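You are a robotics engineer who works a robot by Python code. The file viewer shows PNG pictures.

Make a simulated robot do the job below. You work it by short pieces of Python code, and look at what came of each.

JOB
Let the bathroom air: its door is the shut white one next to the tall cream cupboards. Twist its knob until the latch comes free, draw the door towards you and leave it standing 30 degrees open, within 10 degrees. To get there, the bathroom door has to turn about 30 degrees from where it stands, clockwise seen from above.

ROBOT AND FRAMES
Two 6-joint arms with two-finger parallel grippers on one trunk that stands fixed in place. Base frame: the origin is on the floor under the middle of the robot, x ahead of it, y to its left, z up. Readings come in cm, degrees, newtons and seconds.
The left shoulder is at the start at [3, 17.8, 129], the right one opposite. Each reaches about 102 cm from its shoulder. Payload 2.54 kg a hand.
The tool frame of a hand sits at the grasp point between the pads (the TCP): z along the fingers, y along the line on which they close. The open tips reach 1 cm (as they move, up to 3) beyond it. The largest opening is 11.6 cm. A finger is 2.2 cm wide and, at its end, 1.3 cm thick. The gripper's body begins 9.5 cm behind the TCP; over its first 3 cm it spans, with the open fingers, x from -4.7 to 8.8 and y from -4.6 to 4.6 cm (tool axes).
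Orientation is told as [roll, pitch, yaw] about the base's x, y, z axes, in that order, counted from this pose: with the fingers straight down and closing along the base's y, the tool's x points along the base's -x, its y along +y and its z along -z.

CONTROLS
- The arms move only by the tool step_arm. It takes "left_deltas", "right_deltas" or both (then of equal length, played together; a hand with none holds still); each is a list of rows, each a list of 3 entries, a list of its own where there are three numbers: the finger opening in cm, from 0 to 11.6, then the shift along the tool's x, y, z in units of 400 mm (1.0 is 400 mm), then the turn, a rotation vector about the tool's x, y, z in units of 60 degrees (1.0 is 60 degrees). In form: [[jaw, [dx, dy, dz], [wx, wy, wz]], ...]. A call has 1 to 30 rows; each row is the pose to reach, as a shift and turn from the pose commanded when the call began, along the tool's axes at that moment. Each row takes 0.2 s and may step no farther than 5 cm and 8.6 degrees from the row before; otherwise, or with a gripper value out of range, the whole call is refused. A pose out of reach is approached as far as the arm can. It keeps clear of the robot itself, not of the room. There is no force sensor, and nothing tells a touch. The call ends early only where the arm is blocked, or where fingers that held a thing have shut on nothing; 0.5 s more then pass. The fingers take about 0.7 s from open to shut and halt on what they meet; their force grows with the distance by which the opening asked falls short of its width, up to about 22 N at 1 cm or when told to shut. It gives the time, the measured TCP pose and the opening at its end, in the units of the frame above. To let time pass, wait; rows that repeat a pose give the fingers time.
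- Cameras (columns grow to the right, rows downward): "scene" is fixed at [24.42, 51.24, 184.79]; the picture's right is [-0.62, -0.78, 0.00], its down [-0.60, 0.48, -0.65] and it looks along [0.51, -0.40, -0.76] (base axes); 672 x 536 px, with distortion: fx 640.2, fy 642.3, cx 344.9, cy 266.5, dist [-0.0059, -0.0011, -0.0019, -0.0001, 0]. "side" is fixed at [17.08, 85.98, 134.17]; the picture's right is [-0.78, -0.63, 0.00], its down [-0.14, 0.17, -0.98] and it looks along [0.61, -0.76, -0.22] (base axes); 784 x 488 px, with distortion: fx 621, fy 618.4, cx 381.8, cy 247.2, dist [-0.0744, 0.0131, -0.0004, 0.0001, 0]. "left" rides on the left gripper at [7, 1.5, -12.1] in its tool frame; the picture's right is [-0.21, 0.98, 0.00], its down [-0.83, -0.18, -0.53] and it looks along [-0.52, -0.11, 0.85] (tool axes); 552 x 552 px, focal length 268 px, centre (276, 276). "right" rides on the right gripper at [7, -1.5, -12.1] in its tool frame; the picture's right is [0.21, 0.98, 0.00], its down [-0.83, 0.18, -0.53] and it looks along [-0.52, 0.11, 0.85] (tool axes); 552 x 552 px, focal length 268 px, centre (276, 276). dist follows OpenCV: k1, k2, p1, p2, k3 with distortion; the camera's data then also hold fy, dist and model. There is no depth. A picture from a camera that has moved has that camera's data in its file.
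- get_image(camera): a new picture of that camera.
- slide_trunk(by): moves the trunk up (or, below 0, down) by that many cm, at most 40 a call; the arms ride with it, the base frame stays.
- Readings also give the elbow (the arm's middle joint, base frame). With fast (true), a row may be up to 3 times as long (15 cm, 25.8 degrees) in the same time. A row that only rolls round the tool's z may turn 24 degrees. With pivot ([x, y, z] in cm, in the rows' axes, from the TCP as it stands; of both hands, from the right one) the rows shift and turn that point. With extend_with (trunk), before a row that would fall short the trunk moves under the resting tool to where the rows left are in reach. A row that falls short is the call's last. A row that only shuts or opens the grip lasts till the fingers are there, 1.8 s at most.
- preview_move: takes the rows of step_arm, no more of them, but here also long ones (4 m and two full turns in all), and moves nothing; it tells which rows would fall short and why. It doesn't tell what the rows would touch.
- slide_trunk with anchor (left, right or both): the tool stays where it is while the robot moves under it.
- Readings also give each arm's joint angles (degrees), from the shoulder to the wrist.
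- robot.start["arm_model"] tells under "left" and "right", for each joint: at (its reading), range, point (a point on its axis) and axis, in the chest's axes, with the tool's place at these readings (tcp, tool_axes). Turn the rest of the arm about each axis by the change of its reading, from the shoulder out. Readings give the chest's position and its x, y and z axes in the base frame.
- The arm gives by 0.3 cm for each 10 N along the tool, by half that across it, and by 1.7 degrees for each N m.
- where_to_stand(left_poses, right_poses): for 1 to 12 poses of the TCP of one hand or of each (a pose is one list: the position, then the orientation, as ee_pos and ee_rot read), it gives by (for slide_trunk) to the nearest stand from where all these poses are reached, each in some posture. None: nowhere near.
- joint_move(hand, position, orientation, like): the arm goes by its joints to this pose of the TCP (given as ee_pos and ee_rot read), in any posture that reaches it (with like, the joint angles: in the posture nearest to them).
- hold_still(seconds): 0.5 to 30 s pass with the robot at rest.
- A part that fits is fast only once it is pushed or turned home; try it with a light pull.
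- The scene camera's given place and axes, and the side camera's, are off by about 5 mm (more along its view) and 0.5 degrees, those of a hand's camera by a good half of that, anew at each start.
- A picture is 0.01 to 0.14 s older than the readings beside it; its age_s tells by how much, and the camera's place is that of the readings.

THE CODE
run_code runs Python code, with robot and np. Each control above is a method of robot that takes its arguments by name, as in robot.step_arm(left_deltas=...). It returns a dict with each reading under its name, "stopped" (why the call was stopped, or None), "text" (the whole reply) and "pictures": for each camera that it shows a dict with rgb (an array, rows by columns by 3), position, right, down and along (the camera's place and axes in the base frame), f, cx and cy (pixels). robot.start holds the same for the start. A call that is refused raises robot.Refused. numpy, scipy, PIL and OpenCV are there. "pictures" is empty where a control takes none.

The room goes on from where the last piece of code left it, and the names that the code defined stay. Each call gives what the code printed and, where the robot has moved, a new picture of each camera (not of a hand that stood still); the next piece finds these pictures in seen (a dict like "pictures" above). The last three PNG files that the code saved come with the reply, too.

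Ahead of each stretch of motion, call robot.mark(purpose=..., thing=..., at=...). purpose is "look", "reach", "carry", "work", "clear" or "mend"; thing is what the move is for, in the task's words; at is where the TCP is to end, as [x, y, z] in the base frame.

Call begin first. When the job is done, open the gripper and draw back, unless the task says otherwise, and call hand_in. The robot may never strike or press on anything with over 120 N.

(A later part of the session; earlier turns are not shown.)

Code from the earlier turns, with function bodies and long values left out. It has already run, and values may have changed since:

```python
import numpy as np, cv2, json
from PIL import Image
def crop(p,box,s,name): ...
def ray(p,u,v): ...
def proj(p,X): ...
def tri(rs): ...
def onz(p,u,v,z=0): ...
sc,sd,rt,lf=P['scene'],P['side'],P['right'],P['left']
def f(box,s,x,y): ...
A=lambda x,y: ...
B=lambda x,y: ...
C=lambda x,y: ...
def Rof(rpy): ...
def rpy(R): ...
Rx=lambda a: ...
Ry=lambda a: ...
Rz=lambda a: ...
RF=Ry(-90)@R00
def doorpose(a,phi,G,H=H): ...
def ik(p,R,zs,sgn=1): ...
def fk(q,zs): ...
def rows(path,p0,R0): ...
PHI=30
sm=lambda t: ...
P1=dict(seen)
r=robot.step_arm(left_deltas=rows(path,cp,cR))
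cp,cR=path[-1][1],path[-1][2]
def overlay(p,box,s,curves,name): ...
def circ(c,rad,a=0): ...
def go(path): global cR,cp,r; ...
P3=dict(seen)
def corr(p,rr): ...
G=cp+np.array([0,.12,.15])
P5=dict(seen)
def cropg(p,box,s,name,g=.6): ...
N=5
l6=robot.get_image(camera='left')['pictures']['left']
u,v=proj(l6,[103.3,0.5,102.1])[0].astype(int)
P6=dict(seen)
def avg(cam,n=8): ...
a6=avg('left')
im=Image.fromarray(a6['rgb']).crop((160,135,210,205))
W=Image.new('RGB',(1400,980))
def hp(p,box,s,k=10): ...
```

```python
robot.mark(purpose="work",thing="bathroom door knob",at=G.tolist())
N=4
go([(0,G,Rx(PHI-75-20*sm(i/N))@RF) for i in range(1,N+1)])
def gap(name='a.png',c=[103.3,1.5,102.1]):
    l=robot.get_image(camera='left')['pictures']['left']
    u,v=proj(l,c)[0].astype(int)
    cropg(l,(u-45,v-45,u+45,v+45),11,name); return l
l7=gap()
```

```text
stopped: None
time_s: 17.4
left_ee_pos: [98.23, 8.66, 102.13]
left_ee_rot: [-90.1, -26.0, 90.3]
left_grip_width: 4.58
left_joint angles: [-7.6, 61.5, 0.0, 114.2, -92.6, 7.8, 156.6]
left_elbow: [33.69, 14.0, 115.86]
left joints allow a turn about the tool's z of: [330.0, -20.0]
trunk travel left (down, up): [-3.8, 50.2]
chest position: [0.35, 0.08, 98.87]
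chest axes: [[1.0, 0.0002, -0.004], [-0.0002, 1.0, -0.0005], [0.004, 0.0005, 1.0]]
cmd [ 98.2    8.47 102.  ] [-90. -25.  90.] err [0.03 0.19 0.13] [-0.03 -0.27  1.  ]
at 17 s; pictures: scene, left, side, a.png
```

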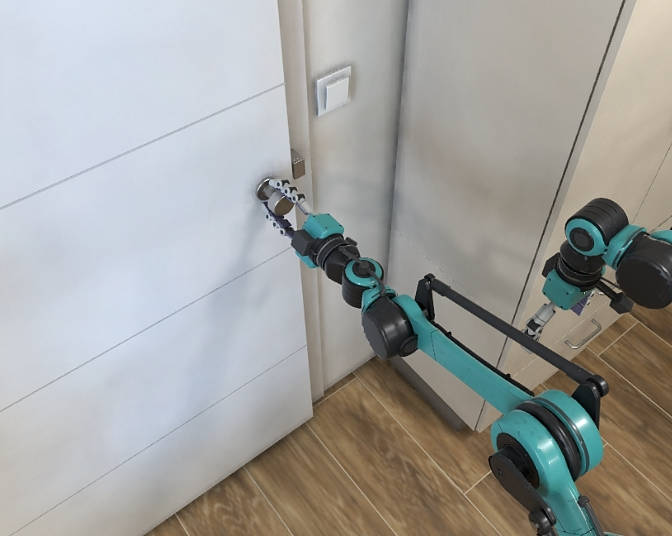

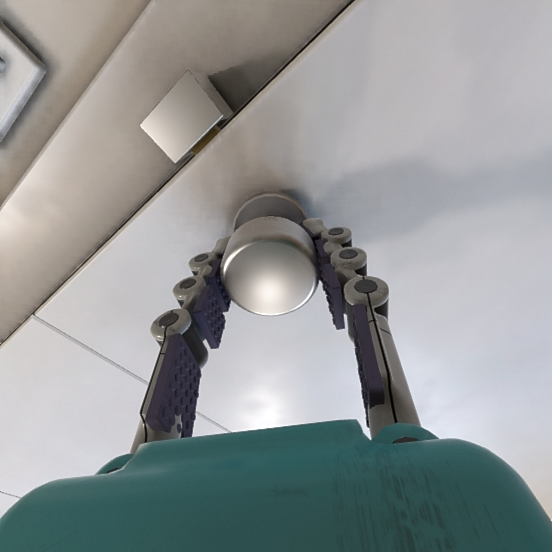

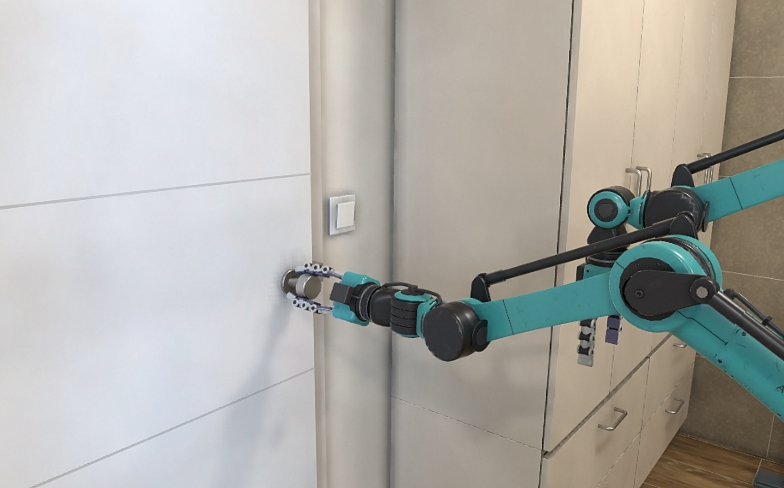

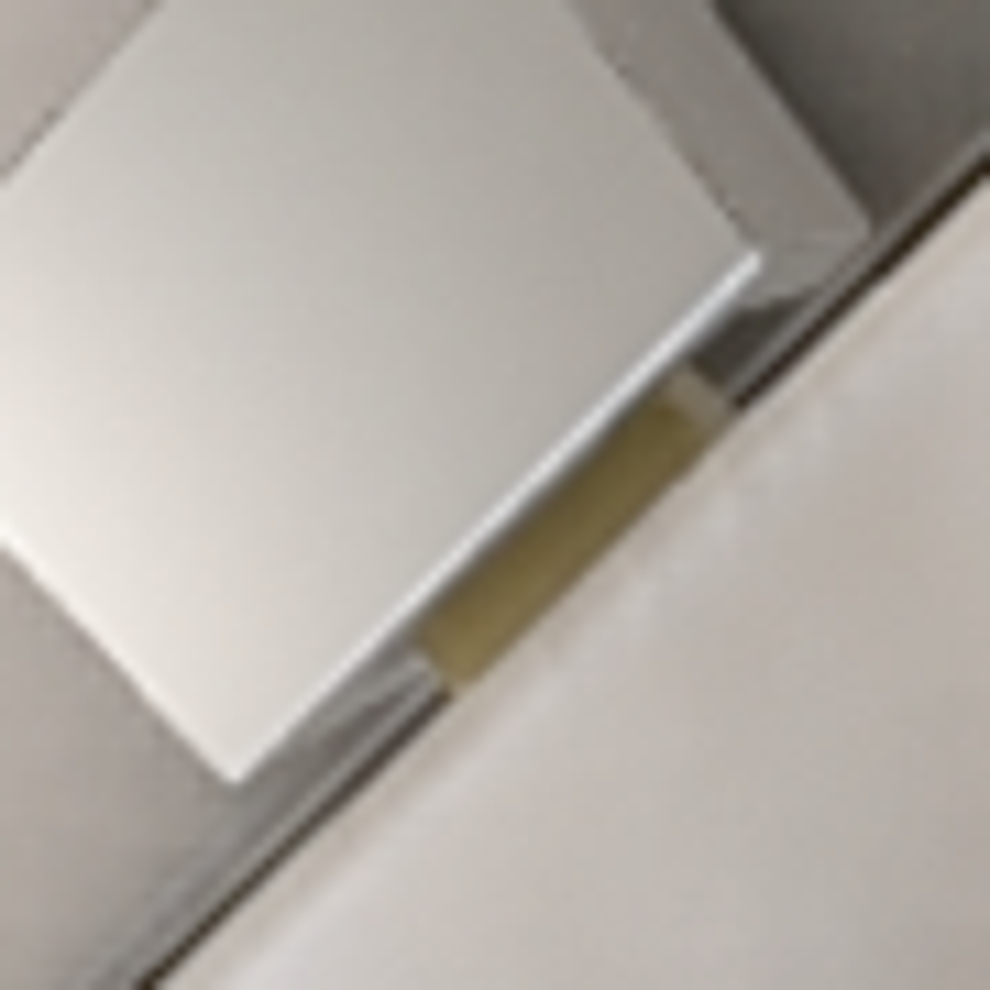

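```python
P7=dict(seen)
robot.mark(purpose="work",thing="bathroom door knob",at=G.tolist())
N=7
go([(0,G,Rx(-65+45*sm(i/N))@RF) for i in range(1,N+1)])
l8=robot.get_image(camera='left')['pictures']['left']
def side_by(ps,box,s,name,g=.6):
    Image.fromarray(np.hstack([np.array(Image.fromarray(((p['rgb']/255.)**g*255).astype(np.uint8)).crop(box).resize(((box[2]-box[0])*s,(box[3]-box[1])*s),Image.BICUBIC)) for p in ps])).save(name)
side_by([P5['left'],l8],(145,165,205,255),11,'a.png')
```

```text
stopped: None
time_s: 19.6
left_ee_pos: [98.07, 8.45, 102.16]
left_ee_rot: [-89.9, -69.4, 89.8]
left_grip_width: 4.58
left_joint angles: [-7.6, 61.4, 0.0, 114.1, -91.1, 7.5, 111.7]
left_elbow: [33.75, 13.78, 116.02]
left joints allow a turn about the tool's z of: [280.0, -60.0]
trunk travel left (down, up): [-3.8, 50.2]
chest position: [0.31, 0.04, 98.87]
chest axes: [[1.0, 0.0, -0.0035], [0.0, 1.0, -0.0001], [0.0035, 0.0001, 1.0]]
cmd [ 98.2    8.47 102.  ] [-90. -70.  90.] err [-0.13 -0.02  0.16] [ 0.09  0.07 -0.6 ]
at 20 s; pictures: scene, left, side, a.png
```

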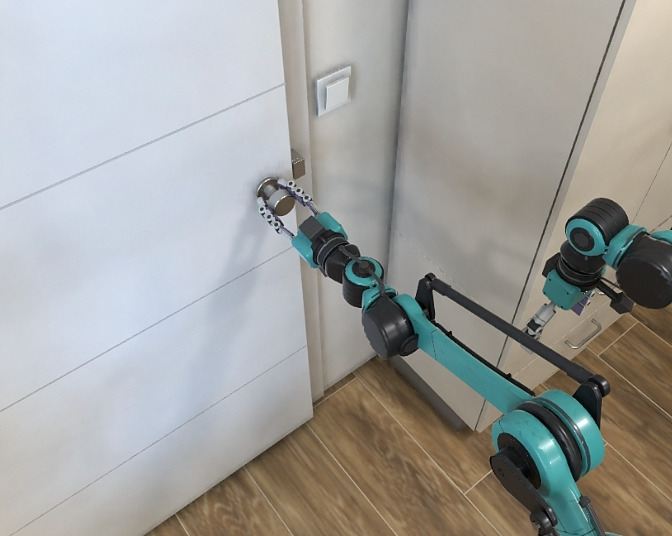

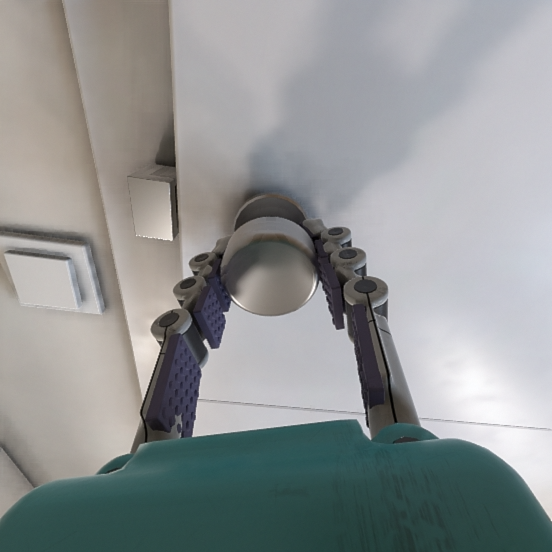

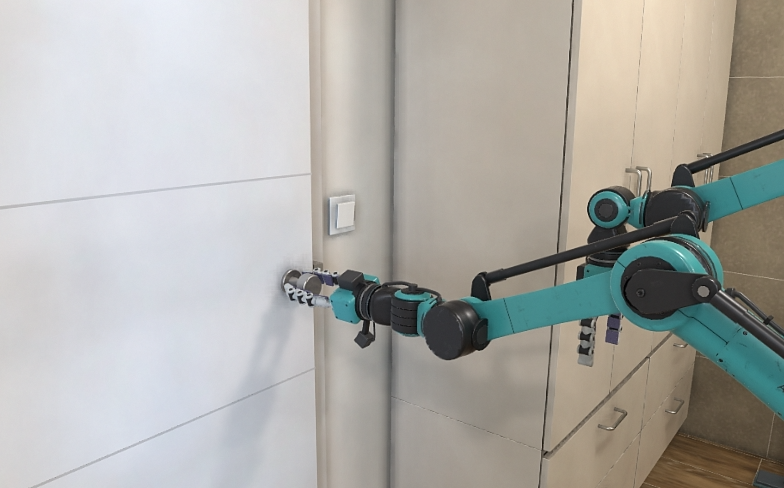

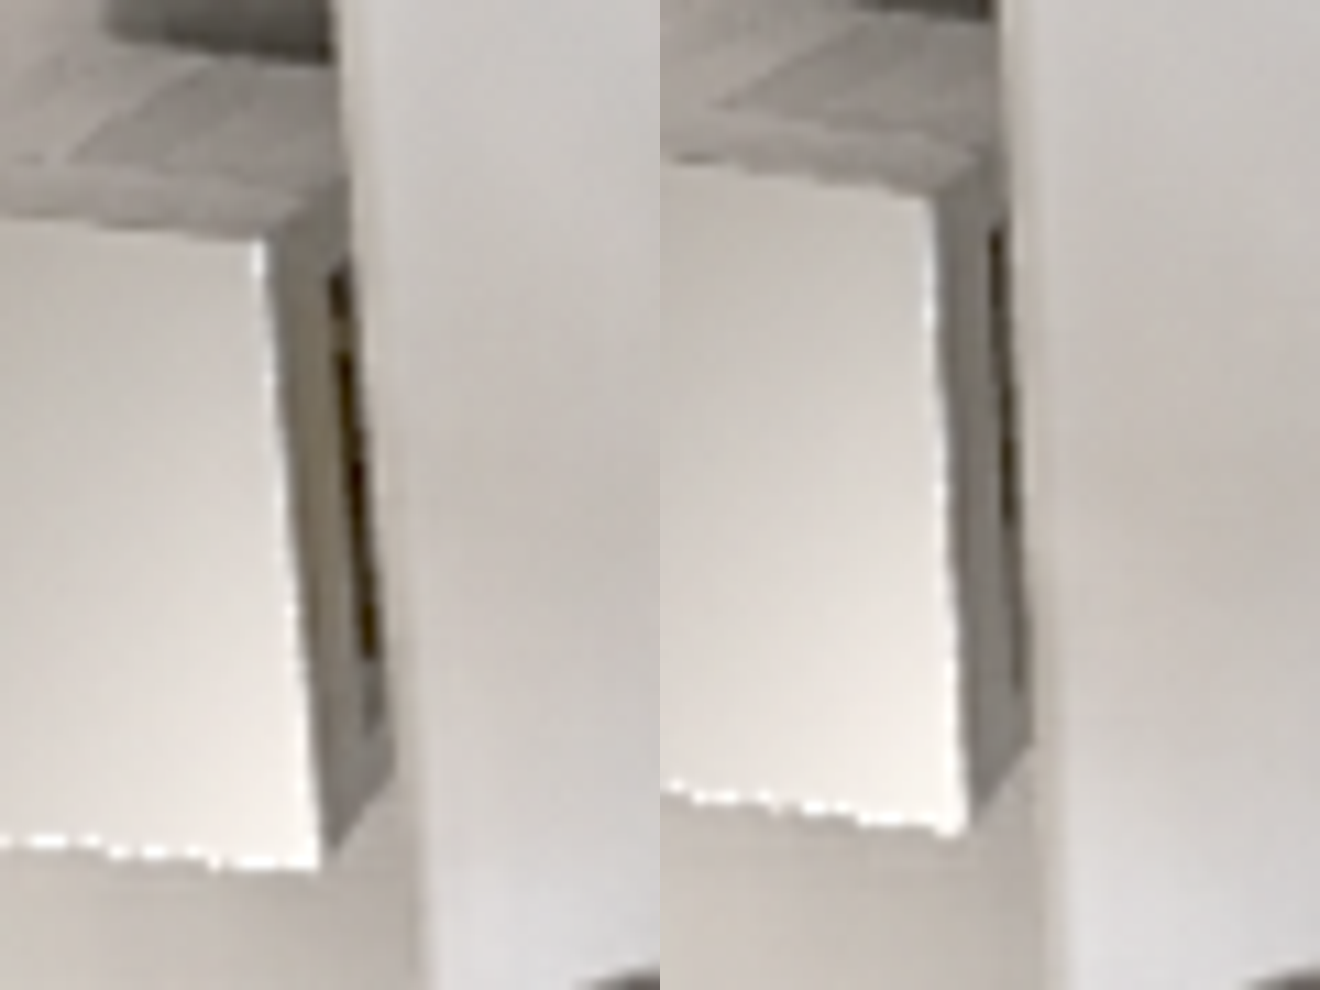

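```python
P8=dict(seen)
H=np.array([102.9,84.8,0.])
robot.mark(purpose="work",thing="bathroom door",at=doorpose(14,-20,G,H)[0].round(1).tolist())
go([(0,*doorpose(a,-20,G,H)) for a in (.25,.65,1.0)])
lag=(np.array(r['left_ee_pos'])-cp)[0]
l9=robot.get_image(camera='left')['pictures']['left']
if r['stopped'] is None and lag<0.45 and abs(r['left_grip_width']-4.56)<.15:
    pa=[(0,*doorpose(a,-20,G,H)) for a in (1.7,3,4.7,6.7,8.7,10.6,12.3,13.5,14)]
    pv=robot.preview_move(left_deltas=rows(pa,cp,cR))['text']; print(pv)
    if pv.startswith('every row'): go(pa)
```

```text
stopped: None
time_s: 20.6
left_ee_pos: [96.68, 8.44, 102.2]
left_ee_rot: [-90.1, -69.6, 89.1]
left_grip_width: 4.58
left_joint angles: [-7.4, 58.9, 0.0, 116.7, -92.5, 6.3, 113.0]
left_elbow: [33.1, 13.89, 117.4]
left joints allow a turn about the tool's z of: [280.0, -60.0]
trunk travel left (down, up): [-3.8, 50.2]
chest position: [0.3, 0.05, 98.87]
chest axes: [[1.0, 0.0, -0.0034], [0.0, 1.0, -0.0002], [0.0034, 0.0002, 1.0]]
cmd [ 96.87   8.56 102.  ] [-90. -70.  89.] err [-0.19 -0.12  0.2 ] [ 0.01 -0.03 -0.4 ]
every row is in reach
stopped: None
time_s: 22.9
left_ee_pos: [79.65, 11.6, 102.33]
left_ee_rot: [-90.5, -69.3, 76.5]
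left_grip_width: 4.58
left_joint angles: [-0.1, 37.2, 0.0, 139.3, -88.7, -13.9, 109.4]
left_elbow: [24.54, 17.74, 127.31]
left joints allow a turn about the tool's z of: [280.0, -60.0]
trunk travel left (down, up): [-3.8, 50.2]
chest position: [0.24, -0.02, 98.86]
chest axes: [[1.0, 0.0, -0.0023], [0.0, 1.0, 0.0], [0.0023, 0.0, 1.0]]
cmd [ 79.87  11.87 102.  ] [-90. -70.  76.] err [-0.22 -0.27  0.33] [ 0.03 -0.18 -0.7 ]
at 23 s; pictures: scene, left, side
```

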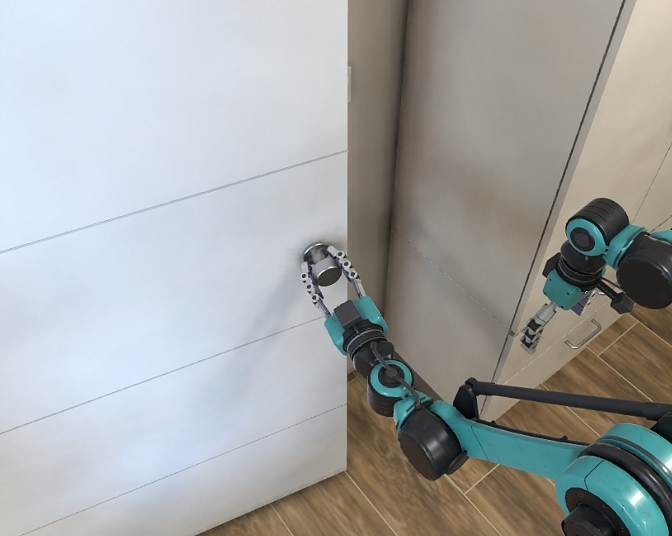

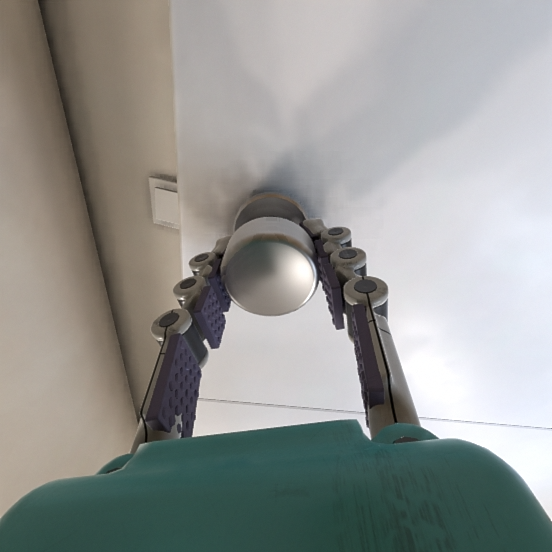

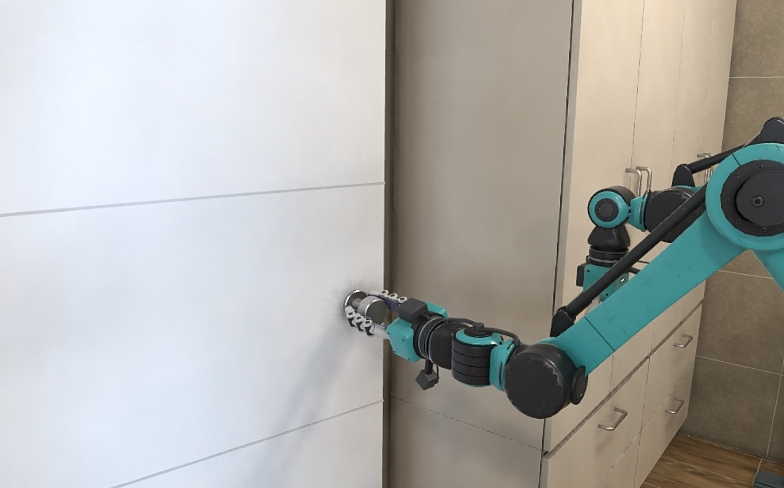

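```python
P9=dict(seen)
H2=np.array([102.3,84.8,0.])
N=14
pa=[(0,*doorpose(14+16*sm(i/N),-20-44*sm(i/N),G+[0,0,.1*sm(i/N)],H+(H2-H)*sm(min(1,2*i/N)))) for i in range(1,N+1)]
pv=robot.preview_move(left_deltas=rows(pa+[(8,pa[-1][1]-11*pa[-1][2][:,2],pa[-1][2])],cp,cR))['text']; print(pv)
if pv.startswith('every row'):
    robot.mark(purpose="work",thing="bathroom door",at=pa[-1][1].round(1).tolist())
    go(pa)
```

```text
every row is in reach
stopped: None
time_s: 26.0
left_ee_pos: [60.5, 20.77, 102.09]
left_ee_rot: [-90.1, -26.7, 60.1]
left_grip_width: 4.58
left_joint angles: [22.8, 23.6, 0.0, 152.9, -89.7, -52.7, 152.9]
left_elbow: [16.22, 23.22, 131.58]
left joints allow a turn about the tool's z of: [320.0, -10.0]
trunk travel left (down, up): [-3.8, 50.2]
chest position: [0.29, 0.03, 98.86]
chest axes: [[1.0, 0.0, -0.0031], [0.0, 1.0, -0.0009], [0.0031, 0.0009, 1.0]]
cmd [ 60.58  20.75 102.1 ] [-90. -26.  60.] err [-0.08  0.02 -0.01] [ 0.06 -0.09  0.7 ]
at 26 s; pictures: scene, left, side
```

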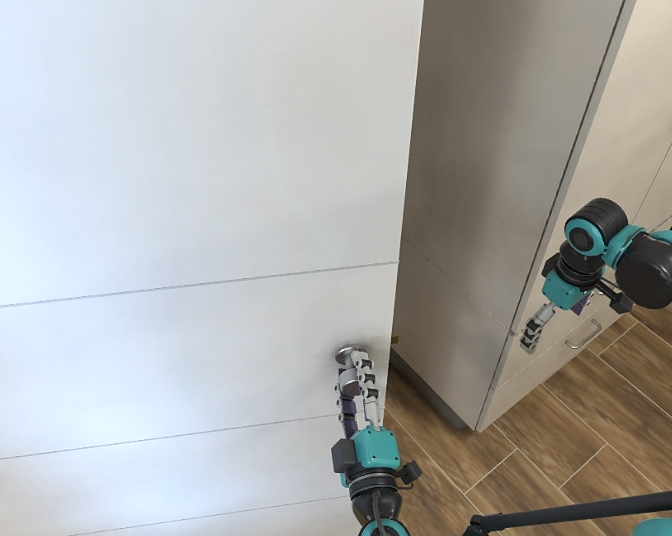

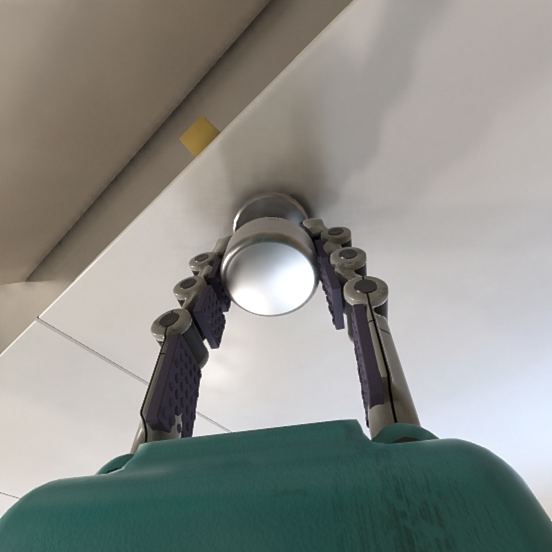

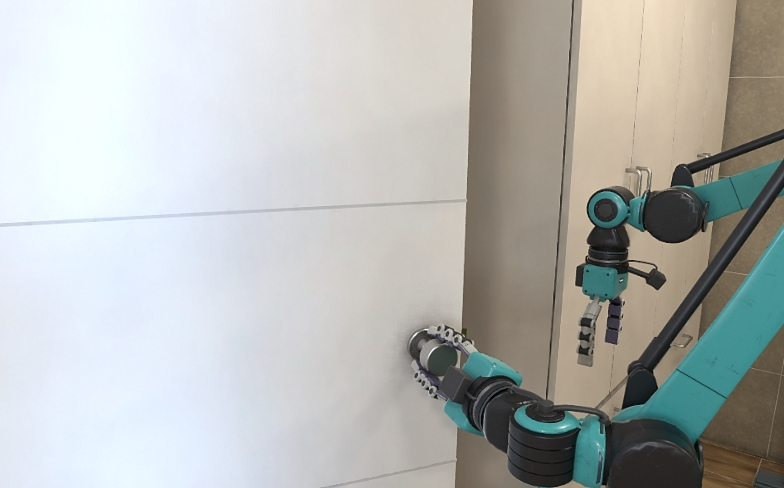

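```python
P10=dict(seen)
back=-cR[:,2]; D=14; N=7
pa=[(9,cp+back*D*sm(i/N),cR) for i in range(1,N+1)]
pv=robot.preview_move(left_deltas=rows(pa,cp,cR))['text']; print(pv)
if pv.startswith('every row'):
    robot.mark(purpose="clear",thing="bathroom door knob",at=pa[-1][1].round(1).tolist())
    go([(9,cp,cR)]+pa)
```

```text
every row is in reach
stopped: None
time_s: 29.4
left_ee_pos: [48.36, 27.67, 102.3]
left_ee_rot: [-89.9, -25.9, 60.0]
left_grip_width: 9.01
left_joint angles: [42.8, 17.1, 0.0, 158.1, -89.9, -72.7, 153.9]
left_elbow: [10.5, 24.66, 132.66]
left joints allow a turn about the tool's z of: [320.0, -10.0]
trunk travel left (down, up): [-3.8, 50.2]
chest position: [0.12, 0.1, 98.82]
chest axes: [[1.0, 0.0, -0.0022], [0.0, 1.0, -0.0006], [0.0022, 0.0006, 1.0]]
cmd [ 48.46  27.75 102.1 ] [-90. -26.  60.] err [-0.1  -0.08  0.2 ] [-0.1  0.  -0.1]
at 29 s; pictures: scene, left, side
```

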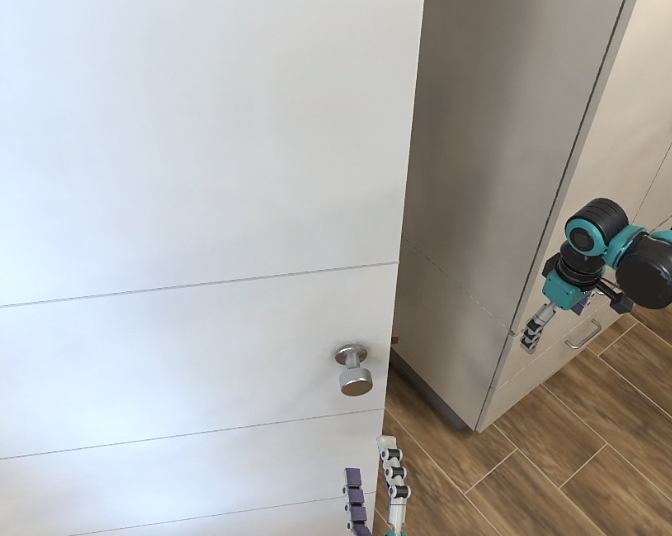

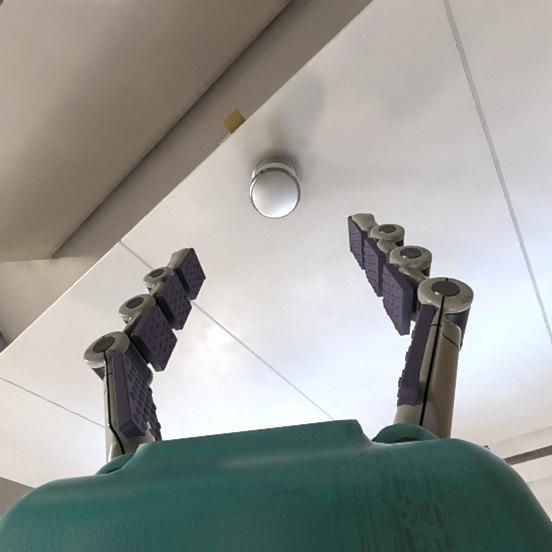

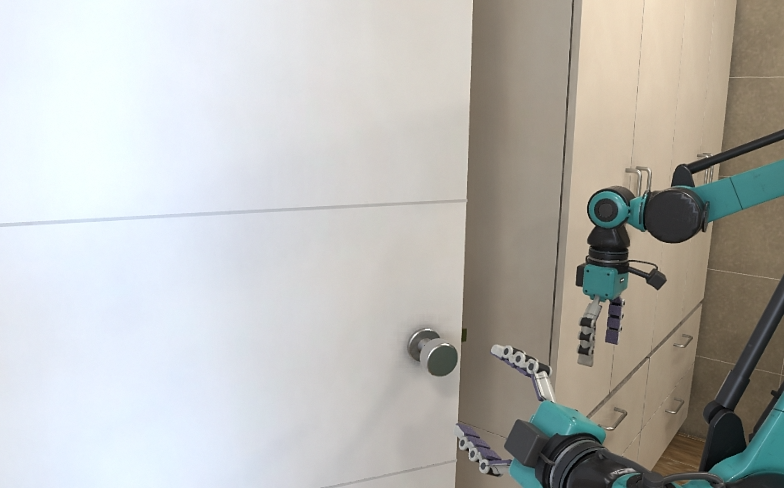

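```python
def ang(p,a,b,z=121):
    d=onz(p,*b,z=z)-onz(p,*a,z=z); return np.degrees(np.arctan2(d[0],d[1]))
a0=ang(sc,(283,83),(0,208)); a1=ang(sc,(398,262),(0,306)); print(a0,a1,a1-a0)
now=robot.get_image(camera='scene')['pictures']['scene']
def edge(p): g=p['rgb'][145:155,380:440].astype(float).mean((0,2)); return 380+np.argmin(np.diff(g))
print('door edge column: held',edge(P10['scene']),'released',edge(seen['scene']),'now',edge(now))
```

```text
-0.03524447751881091 30.23922433222863 30.274468809747443
door edge column: held 408 released 409 now 409
at 29 s; pictures: none, as the robot has not moved
```

Request:
hand_in()

```text
Handed in.
```

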